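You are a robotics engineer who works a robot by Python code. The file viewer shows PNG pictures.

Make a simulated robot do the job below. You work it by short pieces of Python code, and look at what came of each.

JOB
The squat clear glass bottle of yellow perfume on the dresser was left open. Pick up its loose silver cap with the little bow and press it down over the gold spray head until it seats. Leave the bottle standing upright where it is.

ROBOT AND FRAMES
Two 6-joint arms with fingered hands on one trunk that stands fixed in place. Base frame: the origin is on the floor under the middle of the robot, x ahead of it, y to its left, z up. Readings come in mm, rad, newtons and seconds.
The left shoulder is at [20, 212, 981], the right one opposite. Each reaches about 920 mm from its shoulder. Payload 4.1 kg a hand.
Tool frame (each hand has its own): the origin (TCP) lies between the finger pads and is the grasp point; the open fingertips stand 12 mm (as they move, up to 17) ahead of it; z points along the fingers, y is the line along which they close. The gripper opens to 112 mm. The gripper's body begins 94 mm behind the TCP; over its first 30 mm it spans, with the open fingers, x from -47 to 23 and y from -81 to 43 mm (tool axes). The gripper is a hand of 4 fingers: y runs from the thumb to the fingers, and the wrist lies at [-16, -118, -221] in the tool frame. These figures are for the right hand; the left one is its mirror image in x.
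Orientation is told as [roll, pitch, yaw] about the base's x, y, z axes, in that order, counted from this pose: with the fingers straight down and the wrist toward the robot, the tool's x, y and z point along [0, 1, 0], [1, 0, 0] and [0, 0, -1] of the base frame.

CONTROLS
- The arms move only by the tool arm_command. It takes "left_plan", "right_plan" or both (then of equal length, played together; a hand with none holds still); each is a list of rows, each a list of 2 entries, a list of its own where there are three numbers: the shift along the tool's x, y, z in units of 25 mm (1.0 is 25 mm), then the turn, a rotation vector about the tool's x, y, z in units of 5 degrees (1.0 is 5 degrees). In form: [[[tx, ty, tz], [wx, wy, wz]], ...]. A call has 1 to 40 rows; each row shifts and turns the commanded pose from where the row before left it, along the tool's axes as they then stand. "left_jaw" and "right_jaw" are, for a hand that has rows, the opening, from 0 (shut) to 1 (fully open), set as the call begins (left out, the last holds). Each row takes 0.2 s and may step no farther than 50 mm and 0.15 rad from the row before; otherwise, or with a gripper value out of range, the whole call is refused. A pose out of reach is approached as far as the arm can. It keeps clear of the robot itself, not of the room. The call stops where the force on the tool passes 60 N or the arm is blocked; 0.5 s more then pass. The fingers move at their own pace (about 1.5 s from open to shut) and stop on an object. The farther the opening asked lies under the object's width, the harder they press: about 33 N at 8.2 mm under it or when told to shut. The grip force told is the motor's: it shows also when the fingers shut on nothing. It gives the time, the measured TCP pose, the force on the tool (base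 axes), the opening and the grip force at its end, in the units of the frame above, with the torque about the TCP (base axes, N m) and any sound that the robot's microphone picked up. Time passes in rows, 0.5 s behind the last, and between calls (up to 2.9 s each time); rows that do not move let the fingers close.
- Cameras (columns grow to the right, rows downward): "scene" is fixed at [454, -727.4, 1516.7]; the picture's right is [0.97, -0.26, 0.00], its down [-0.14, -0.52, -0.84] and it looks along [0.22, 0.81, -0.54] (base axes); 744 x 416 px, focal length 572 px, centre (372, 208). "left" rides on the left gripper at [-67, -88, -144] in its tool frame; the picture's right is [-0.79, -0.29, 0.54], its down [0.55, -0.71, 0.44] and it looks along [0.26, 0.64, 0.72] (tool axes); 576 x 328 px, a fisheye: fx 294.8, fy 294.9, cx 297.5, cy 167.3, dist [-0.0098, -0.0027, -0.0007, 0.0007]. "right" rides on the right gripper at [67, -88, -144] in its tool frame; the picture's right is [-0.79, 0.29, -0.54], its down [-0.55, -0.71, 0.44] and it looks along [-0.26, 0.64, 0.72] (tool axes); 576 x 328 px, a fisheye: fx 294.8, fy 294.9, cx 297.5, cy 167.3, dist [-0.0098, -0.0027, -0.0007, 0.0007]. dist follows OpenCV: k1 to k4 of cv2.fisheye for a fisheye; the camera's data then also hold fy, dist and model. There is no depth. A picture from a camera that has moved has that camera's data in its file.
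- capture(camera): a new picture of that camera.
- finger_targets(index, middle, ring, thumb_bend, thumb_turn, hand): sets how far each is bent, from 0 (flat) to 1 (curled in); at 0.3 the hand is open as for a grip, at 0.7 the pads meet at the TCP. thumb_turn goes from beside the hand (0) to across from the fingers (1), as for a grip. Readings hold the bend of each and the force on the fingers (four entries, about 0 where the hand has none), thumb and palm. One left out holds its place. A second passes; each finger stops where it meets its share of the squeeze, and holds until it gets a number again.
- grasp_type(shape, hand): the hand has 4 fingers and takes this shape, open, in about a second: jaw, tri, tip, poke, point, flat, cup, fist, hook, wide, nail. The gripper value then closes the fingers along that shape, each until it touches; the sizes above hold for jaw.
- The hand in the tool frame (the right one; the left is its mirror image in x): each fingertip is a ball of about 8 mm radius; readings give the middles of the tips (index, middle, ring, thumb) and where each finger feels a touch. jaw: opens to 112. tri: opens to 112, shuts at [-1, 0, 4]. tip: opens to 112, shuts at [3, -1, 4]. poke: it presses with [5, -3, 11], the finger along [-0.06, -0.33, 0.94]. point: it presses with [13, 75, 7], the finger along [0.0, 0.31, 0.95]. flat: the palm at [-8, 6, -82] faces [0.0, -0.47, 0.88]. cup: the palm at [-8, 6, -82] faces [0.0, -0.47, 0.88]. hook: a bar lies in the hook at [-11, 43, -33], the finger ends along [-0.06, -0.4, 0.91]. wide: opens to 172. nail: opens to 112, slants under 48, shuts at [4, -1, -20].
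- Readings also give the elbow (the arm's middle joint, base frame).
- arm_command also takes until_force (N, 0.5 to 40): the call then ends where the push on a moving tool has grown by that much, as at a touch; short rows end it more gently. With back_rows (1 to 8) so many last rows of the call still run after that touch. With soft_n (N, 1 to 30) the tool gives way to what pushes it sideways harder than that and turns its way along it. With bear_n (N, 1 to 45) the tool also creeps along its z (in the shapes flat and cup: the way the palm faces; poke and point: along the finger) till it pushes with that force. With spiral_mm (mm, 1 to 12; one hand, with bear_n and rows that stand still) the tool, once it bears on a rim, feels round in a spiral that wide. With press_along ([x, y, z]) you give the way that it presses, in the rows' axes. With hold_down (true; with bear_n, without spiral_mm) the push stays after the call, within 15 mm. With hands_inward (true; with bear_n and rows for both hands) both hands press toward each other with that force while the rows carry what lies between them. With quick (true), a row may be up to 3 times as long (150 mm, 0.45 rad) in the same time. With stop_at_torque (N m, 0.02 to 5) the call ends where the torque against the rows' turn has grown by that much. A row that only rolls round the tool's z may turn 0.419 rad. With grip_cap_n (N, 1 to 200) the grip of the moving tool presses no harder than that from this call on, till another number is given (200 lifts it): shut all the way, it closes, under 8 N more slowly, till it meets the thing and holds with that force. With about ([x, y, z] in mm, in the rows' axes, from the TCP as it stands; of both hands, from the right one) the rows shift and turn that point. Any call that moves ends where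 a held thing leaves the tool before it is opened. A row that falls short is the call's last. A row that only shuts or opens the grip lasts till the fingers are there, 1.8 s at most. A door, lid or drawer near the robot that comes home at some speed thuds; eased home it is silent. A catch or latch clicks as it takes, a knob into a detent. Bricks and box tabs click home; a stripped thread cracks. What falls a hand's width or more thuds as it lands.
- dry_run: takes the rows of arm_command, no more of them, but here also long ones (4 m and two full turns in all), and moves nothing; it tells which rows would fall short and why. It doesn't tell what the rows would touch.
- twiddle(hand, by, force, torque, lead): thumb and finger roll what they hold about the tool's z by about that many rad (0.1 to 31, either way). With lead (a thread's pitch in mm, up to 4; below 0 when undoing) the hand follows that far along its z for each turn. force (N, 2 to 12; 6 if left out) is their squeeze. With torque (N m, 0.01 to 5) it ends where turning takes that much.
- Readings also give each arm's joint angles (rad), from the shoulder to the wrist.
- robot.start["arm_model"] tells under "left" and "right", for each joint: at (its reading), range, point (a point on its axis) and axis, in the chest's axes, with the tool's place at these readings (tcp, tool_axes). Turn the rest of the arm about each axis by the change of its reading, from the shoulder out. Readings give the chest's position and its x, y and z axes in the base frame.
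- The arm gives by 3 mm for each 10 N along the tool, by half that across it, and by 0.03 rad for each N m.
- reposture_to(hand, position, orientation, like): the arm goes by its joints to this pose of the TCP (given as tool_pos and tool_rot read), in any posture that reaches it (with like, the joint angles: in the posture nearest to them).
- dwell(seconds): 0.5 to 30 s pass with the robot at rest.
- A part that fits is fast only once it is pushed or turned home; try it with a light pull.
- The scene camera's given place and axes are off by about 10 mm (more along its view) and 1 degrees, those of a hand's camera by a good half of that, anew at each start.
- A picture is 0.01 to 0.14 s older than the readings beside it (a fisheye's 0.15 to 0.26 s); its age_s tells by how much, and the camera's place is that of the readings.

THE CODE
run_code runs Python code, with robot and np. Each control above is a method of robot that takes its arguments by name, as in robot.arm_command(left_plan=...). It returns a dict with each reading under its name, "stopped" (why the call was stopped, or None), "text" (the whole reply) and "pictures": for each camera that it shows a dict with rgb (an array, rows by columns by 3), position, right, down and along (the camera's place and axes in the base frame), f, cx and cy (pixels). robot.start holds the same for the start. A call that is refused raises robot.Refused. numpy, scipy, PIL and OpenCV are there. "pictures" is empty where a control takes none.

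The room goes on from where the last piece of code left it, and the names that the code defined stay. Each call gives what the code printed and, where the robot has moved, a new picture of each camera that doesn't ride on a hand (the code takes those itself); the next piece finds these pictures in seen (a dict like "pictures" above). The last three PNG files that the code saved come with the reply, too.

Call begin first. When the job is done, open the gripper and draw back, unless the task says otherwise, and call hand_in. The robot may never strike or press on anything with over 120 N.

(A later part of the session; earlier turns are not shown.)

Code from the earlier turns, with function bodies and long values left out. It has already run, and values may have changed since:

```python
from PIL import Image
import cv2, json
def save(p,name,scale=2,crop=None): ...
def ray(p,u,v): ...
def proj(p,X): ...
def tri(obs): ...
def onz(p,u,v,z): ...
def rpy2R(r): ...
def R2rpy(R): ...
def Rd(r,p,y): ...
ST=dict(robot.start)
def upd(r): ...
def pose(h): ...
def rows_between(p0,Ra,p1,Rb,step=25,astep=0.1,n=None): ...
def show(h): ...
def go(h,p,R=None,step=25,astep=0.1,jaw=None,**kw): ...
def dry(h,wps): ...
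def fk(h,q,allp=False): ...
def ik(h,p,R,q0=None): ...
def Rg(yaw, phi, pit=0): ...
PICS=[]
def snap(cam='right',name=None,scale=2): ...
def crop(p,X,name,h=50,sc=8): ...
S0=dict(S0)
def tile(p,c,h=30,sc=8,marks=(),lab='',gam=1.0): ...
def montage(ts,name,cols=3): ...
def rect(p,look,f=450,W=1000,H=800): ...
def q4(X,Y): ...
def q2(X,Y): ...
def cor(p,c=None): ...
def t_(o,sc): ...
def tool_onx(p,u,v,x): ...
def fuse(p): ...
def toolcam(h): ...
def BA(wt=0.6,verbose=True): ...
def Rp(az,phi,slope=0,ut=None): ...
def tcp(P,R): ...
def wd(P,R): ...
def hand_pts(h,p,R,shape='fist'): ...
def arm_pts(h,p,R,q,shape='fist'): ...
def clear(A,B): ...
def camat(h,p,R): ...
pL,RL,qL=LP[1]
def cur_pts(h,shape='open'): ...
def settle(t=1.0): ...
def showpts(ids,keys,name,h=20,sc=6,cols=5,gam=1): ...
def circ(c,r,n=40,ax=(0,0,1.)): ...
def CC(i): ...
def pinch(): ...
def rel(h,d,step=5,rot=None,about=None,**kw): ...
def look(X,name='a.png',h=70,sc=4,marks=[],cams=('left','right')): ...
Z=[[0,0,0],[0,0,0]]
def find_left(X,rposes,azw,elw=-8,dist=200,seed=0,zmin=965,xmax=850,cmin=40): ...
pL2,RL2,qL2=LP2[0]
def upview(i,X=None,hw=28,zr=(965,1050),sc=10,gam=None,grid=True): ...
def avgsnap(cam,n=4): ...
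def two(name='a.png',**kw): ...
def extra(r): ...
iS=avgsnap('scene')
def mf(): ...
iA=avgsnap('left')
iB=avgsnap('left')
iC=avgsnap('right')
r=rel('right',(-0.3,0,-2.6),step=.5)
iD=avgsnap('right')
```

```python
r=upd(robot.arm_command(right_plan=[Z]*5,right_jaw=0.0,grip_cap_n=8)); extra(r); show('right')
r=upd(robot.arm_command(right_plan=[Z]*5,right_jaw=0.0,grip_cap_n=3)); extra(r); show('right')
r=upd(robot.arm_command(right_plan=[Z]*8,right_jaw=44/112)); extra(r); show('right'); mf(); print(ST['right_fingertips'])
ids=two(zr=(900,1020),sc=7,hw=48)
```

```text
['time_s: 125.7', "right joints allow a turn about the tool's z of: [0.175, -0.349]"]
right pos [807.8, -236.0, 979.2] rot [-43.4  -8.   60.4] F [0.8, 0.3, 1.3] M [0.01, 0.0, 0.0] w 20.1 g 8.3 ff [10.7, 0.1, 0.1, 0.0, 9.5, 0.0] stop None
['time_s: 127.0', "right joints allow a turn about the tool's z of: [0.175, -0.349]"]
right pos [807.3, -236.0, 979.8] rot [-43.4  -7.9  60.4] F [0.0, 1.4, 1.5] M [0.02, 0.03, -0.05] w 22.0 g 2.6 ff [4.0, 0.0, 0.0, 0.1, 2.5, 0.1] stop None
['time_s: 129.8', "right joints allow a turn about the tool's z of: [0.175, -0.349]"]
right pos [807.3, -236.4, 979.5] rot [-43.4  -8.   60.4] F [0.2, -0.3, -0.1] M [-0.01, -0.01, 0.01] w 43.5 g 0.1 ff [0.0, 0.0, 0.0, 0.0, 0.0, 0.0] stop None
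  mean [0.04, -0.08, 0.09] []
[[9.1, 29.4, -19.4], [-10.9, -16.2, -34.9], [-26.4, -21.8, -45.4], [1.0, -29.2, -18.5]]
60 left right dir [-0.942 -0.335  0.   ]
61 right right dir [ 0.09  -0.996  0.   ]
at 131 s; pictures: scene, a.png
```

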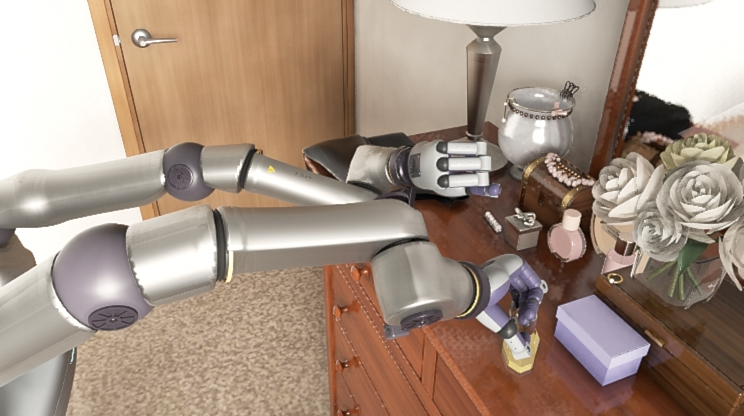

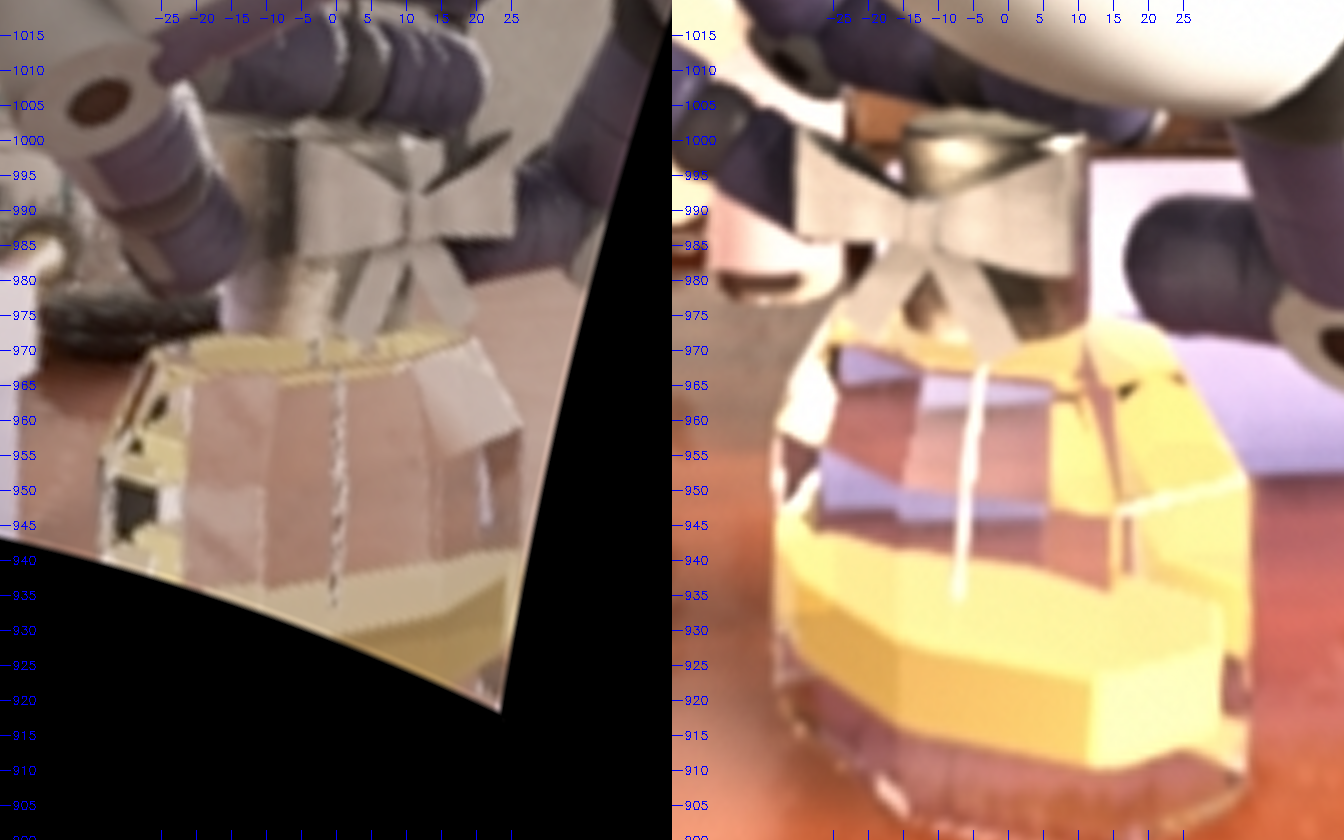

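```python
r=rel('right',(0,0,45),step=4,until_force=3); extra(r); settle()
ids=two(zr=(900,1020),sc=7,hw=48)
montage([upview(i,zr=(960,1010),sc=12,hw=28) for i in [31,ids[0],32,ids[1]]],'b.png',2)
```

```text
right pos [808.5, -237.9, 1025.8] rot [-43.4  -8.   60.4] F [0.4, -0.3, 0.1] M [-0.02, -0.02, -0.02] w 43.5 g 0.0 ff [0.0, 0.1, 0.1, 0.0, 0.1, 0.1] stop None
['time_s: 133.7', "right joints allow a turn about the tool's z of: [0.175, -0.175]"]
62 left right dir [-0.942 -0.335  0.   ]
63 right right dir [ 0.099 -0.995  0.   ]
31 left right dir [-0.942 -0.336  0.   ]
62 left right dir [-0.942 -0.335  0.   ]
32 right right dir [ 0.101 -0.995  0.   ]
63 right right dir [ 0.099 -0.995  0.   ]
at 135 s; pictures: scene, a.png, b.png
```

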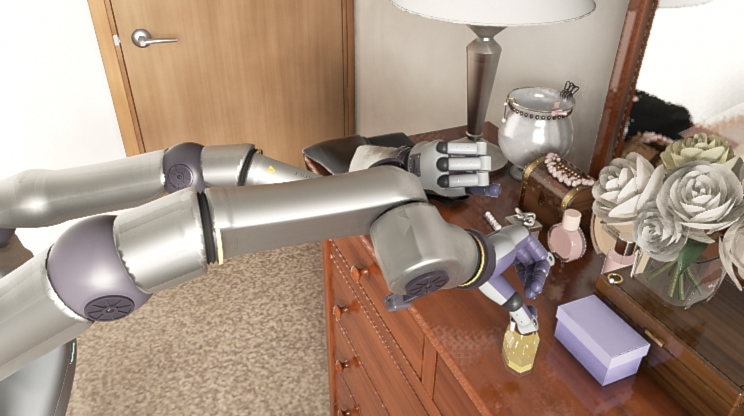

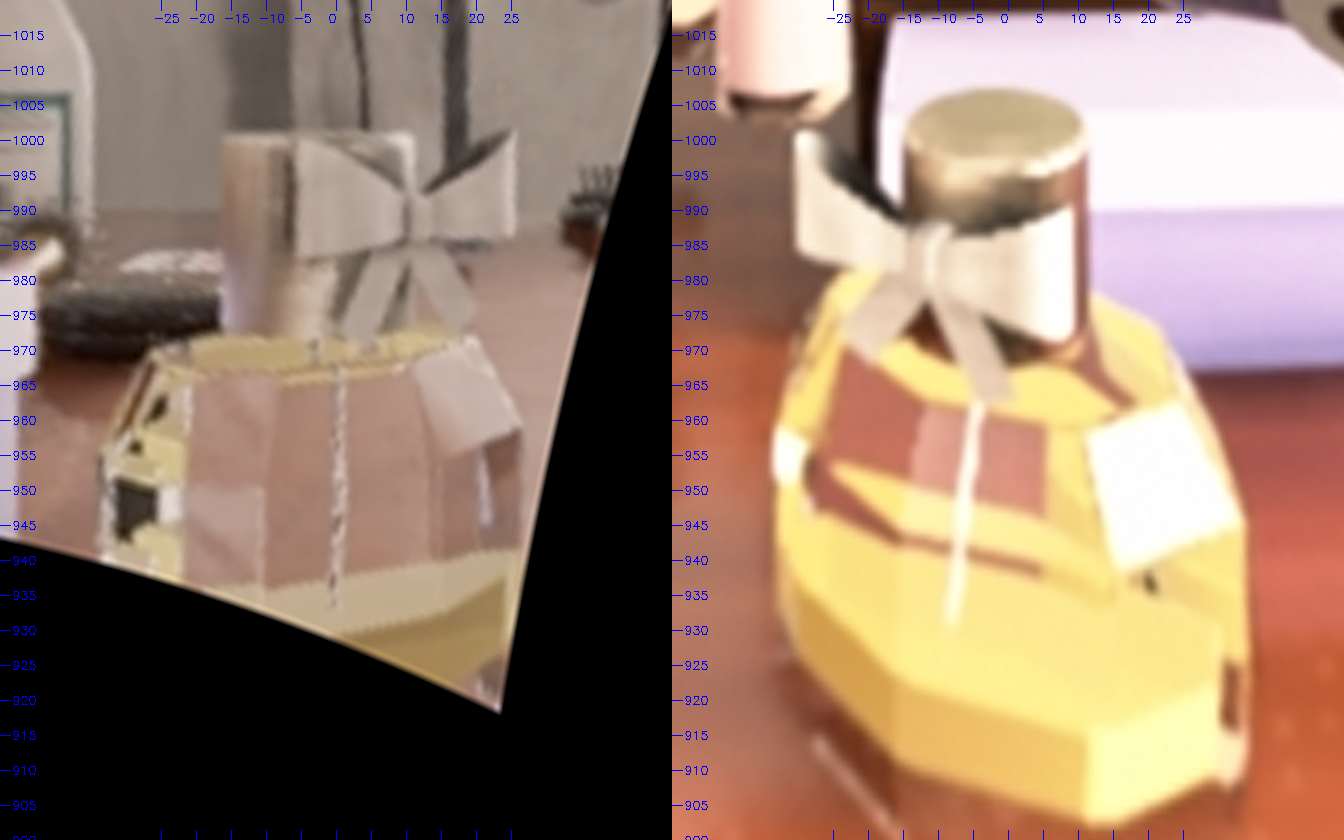

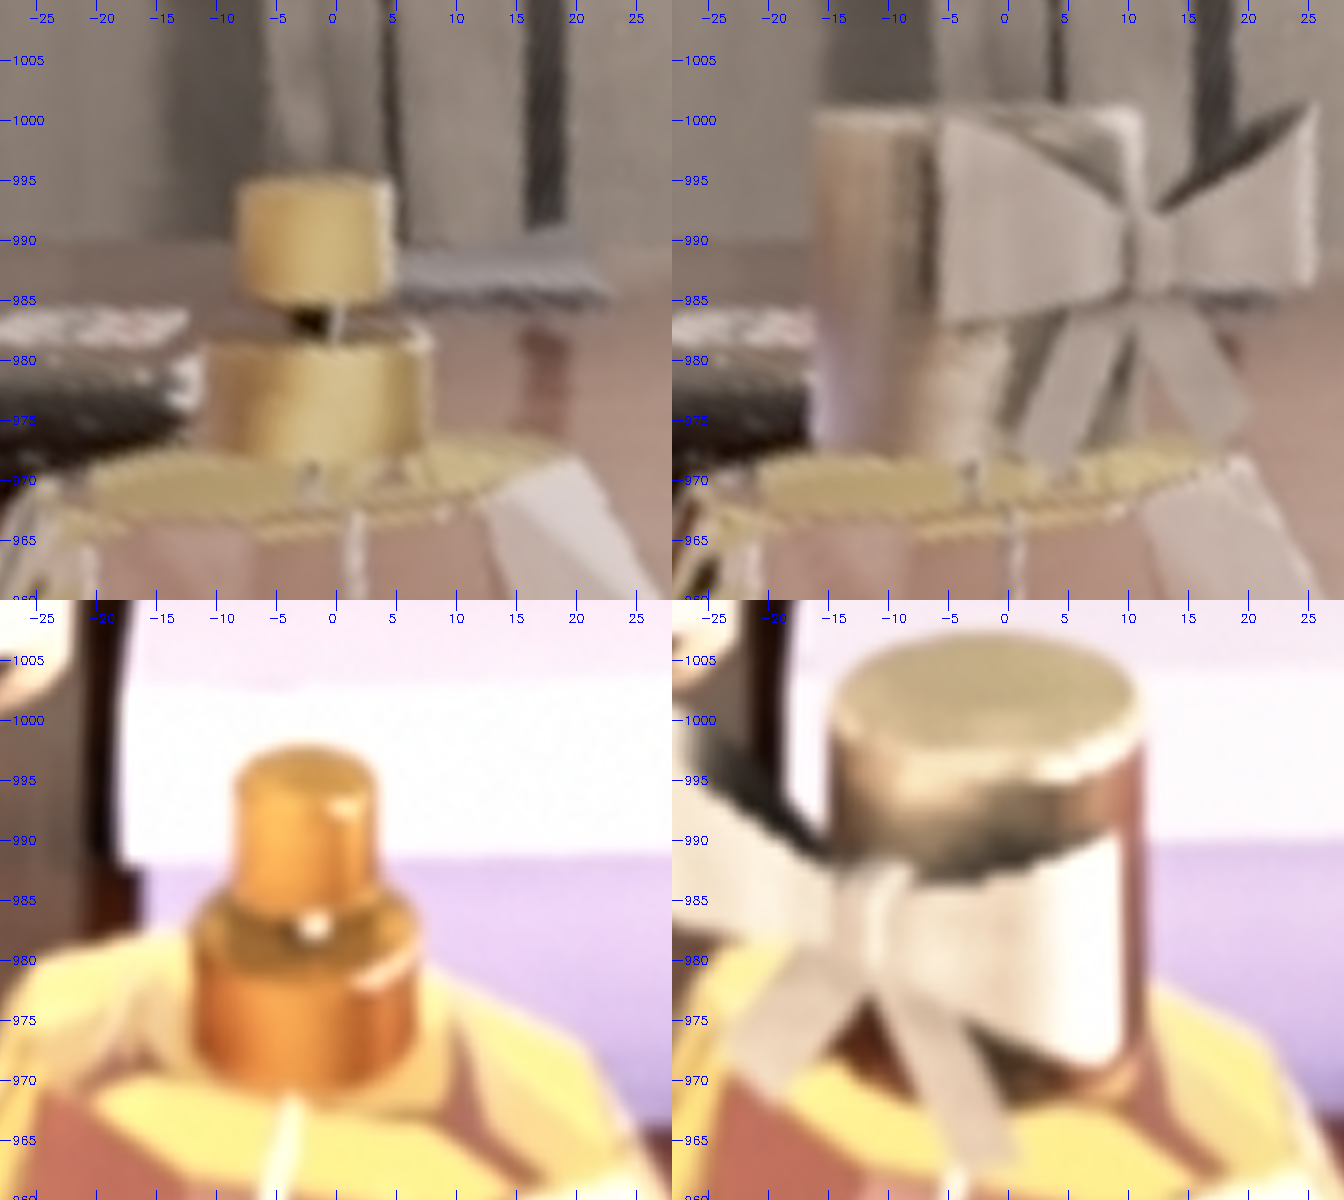

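```python
WL=[(np.array([790,0,1150.]),RL2),(np.array([620,120,1170.]),RL)]
WR=[(np.array([780,-240,1080.]),Rg(70,45)),(np.array([610,-230,1130.]),Rg(75,45))]
dry('left',WL); dry('right',WR)
```

```text
every row is in reach
left fingertips at the last pose, as now bent (base frame): [[574.0, 146.0, 1172.0], [579.0, 156.0, 1184.0], [580.0, 167.0, 1198.0], [589.0, 96.0, 1168.0]]
every row is in reach
right fingertips at the last pose, as now bent (base frame): [[598.0, -196.0, 1136.0], [589.0, -240.0, 1161.0], [591.0, -247.0, 1180.0], [589.0, -254.0, 1141.0]]
at 135 s; pictures: scene
```

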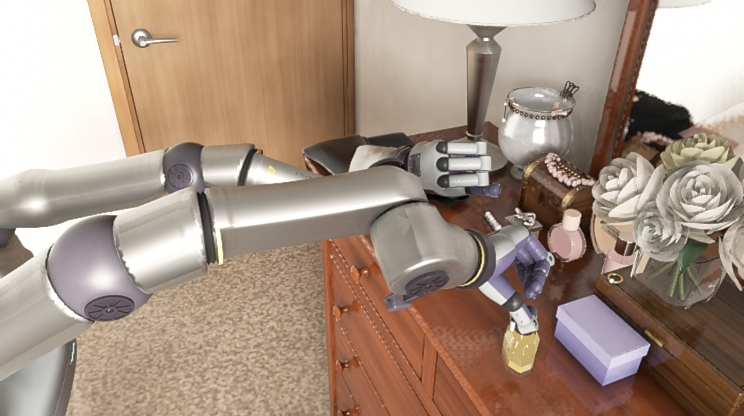

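```python
for T,R in WL: r=go('left',T,R,step=15,astep=.06); extra(r)
for T,R in WR: r=go('right',T,R,step=15,astep=.06); extra(r)
upd(robot.grasp_type(shape='jaw',hand='right')); upd(robot.grasp_type(shape='jaw',hand='left')); settle(2)
show('left'); show('right')
iS=avgsnap('scene')
a=np.hstack([S0['rgb'][60:416,290:744],PICS[iS]['rgb'][60:416,290:744]])
Image.fromarray(cv2.resize(a,None,fx=1.7,fy=1.7,interpolation=cv2.INTER_CUBIC)).save('a.png')
montage([tile(S0,(520,342),42,7),tile(PICS[iS],(520,342),42,7)],'b.png',2)
```

```text
left pos [789.3, -0.6, 1150.9] rot [  99.8  -31.7 -119.6] F [-0.1, 0.2, 0.0] M [0.0, -0.01, 0.01] w 0.0 g 0.1 ff [0.0, 0.1, 0.0, 0.1, 0.0, 0.1] stop None
['time_s: 136.6', "left joints allow a turn about the tool's z of: [1.92, -4.014]"]
left pos [619.7, 119.8, 1169.6] rot [ 66.1 -29.2 -90.9] F [-0.6, 0.4, -0.2] M [-0.02, -0.03, -0.02] w 0.0 g 0.1 ff [0.0, 0.0, 0.0, 0.1, 0.1, 0.0] stop None
['time_s: 139.7', "left joints allow a turn about the tool's z of: [1.222, -4.189]"]
right pos [778.4, -239.4, 1079.1] rot [-45.3  -0.3  69.8] F [0.0, -0.5, -0.5] M [0.0, -0.01, -0.02] w 43.5 g 0.1 ff [0.1, 0.0, 0.0, 0.0, 0.0, 0.0] stop None
['time_s: 141.2', "right joints allow a turn about the tool's z of: [0.349, 0.0]"]
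right pos [610.8, -230.7, 1129.9] rot [-44.9   0.1  75.3] F [-0.2, 0.7, 0.6] M [-0.02, 0.01, -0.02] w 43.5 g 0.3 ff [0.1, 0.0, 0.0, 0.0, 0.0, 0.0] stop None
['time_s: 144.0', "right joints allow a turn about the tool's z of: [0.349, -2.269]"]
left pos [620.0, 119.6, 1169.3] rot [ 65.9 -29.2 -90.9] F [0.3, -0.6, 0.1] M [-0.04, 0.02, 0.0] w 106.3 g 0.1 ff [0.0, 0.1, 0.0, 0.0, 0.1, 0.0] stop None
right pos [611.1, -231.0, 1130.1] rot [-44.9   0.1  75.2] F [1.1, -0.6, 0.4] M [0.03, 0.02, 0.04] w 110.5 g 0.1 ff [0.1, 0.0, 0.1, 0.1, 0.0, 0.0] stop None
at 148 s; pictures: scene, a.png, b.png
```

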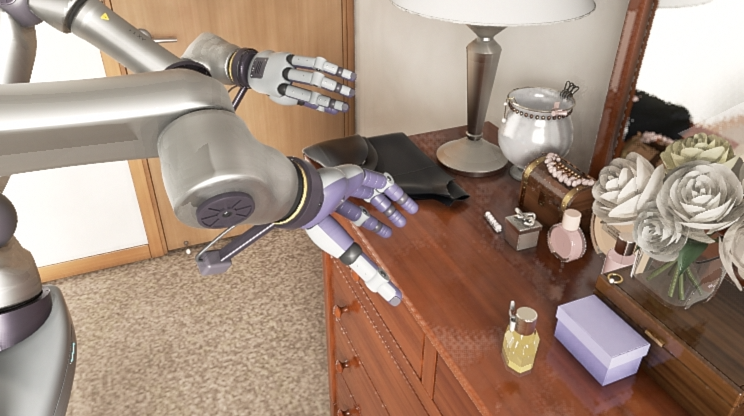

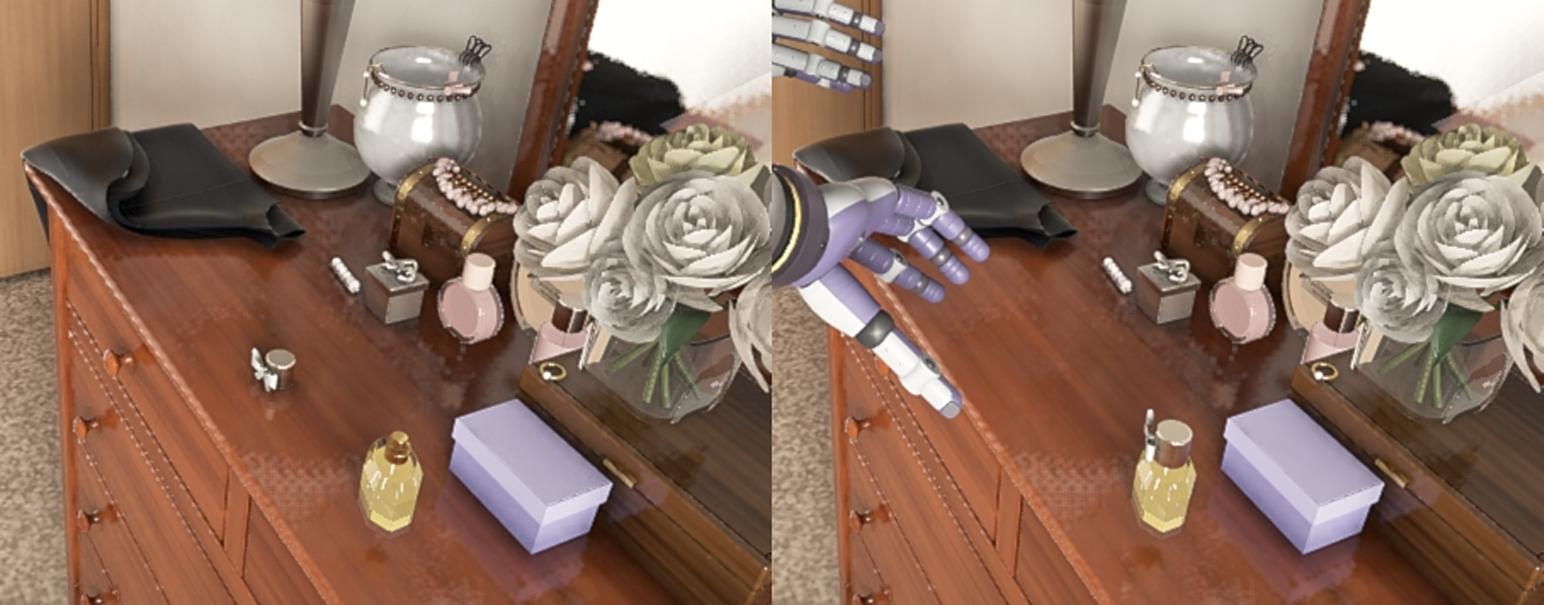

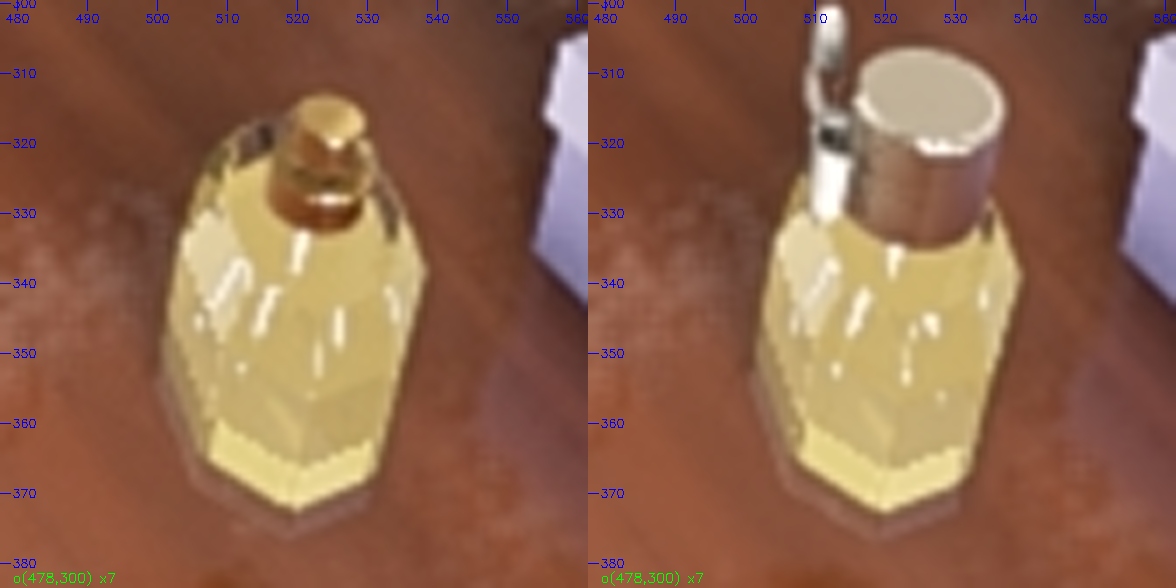

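Request:
hand_in()

```text
Handed in.
```

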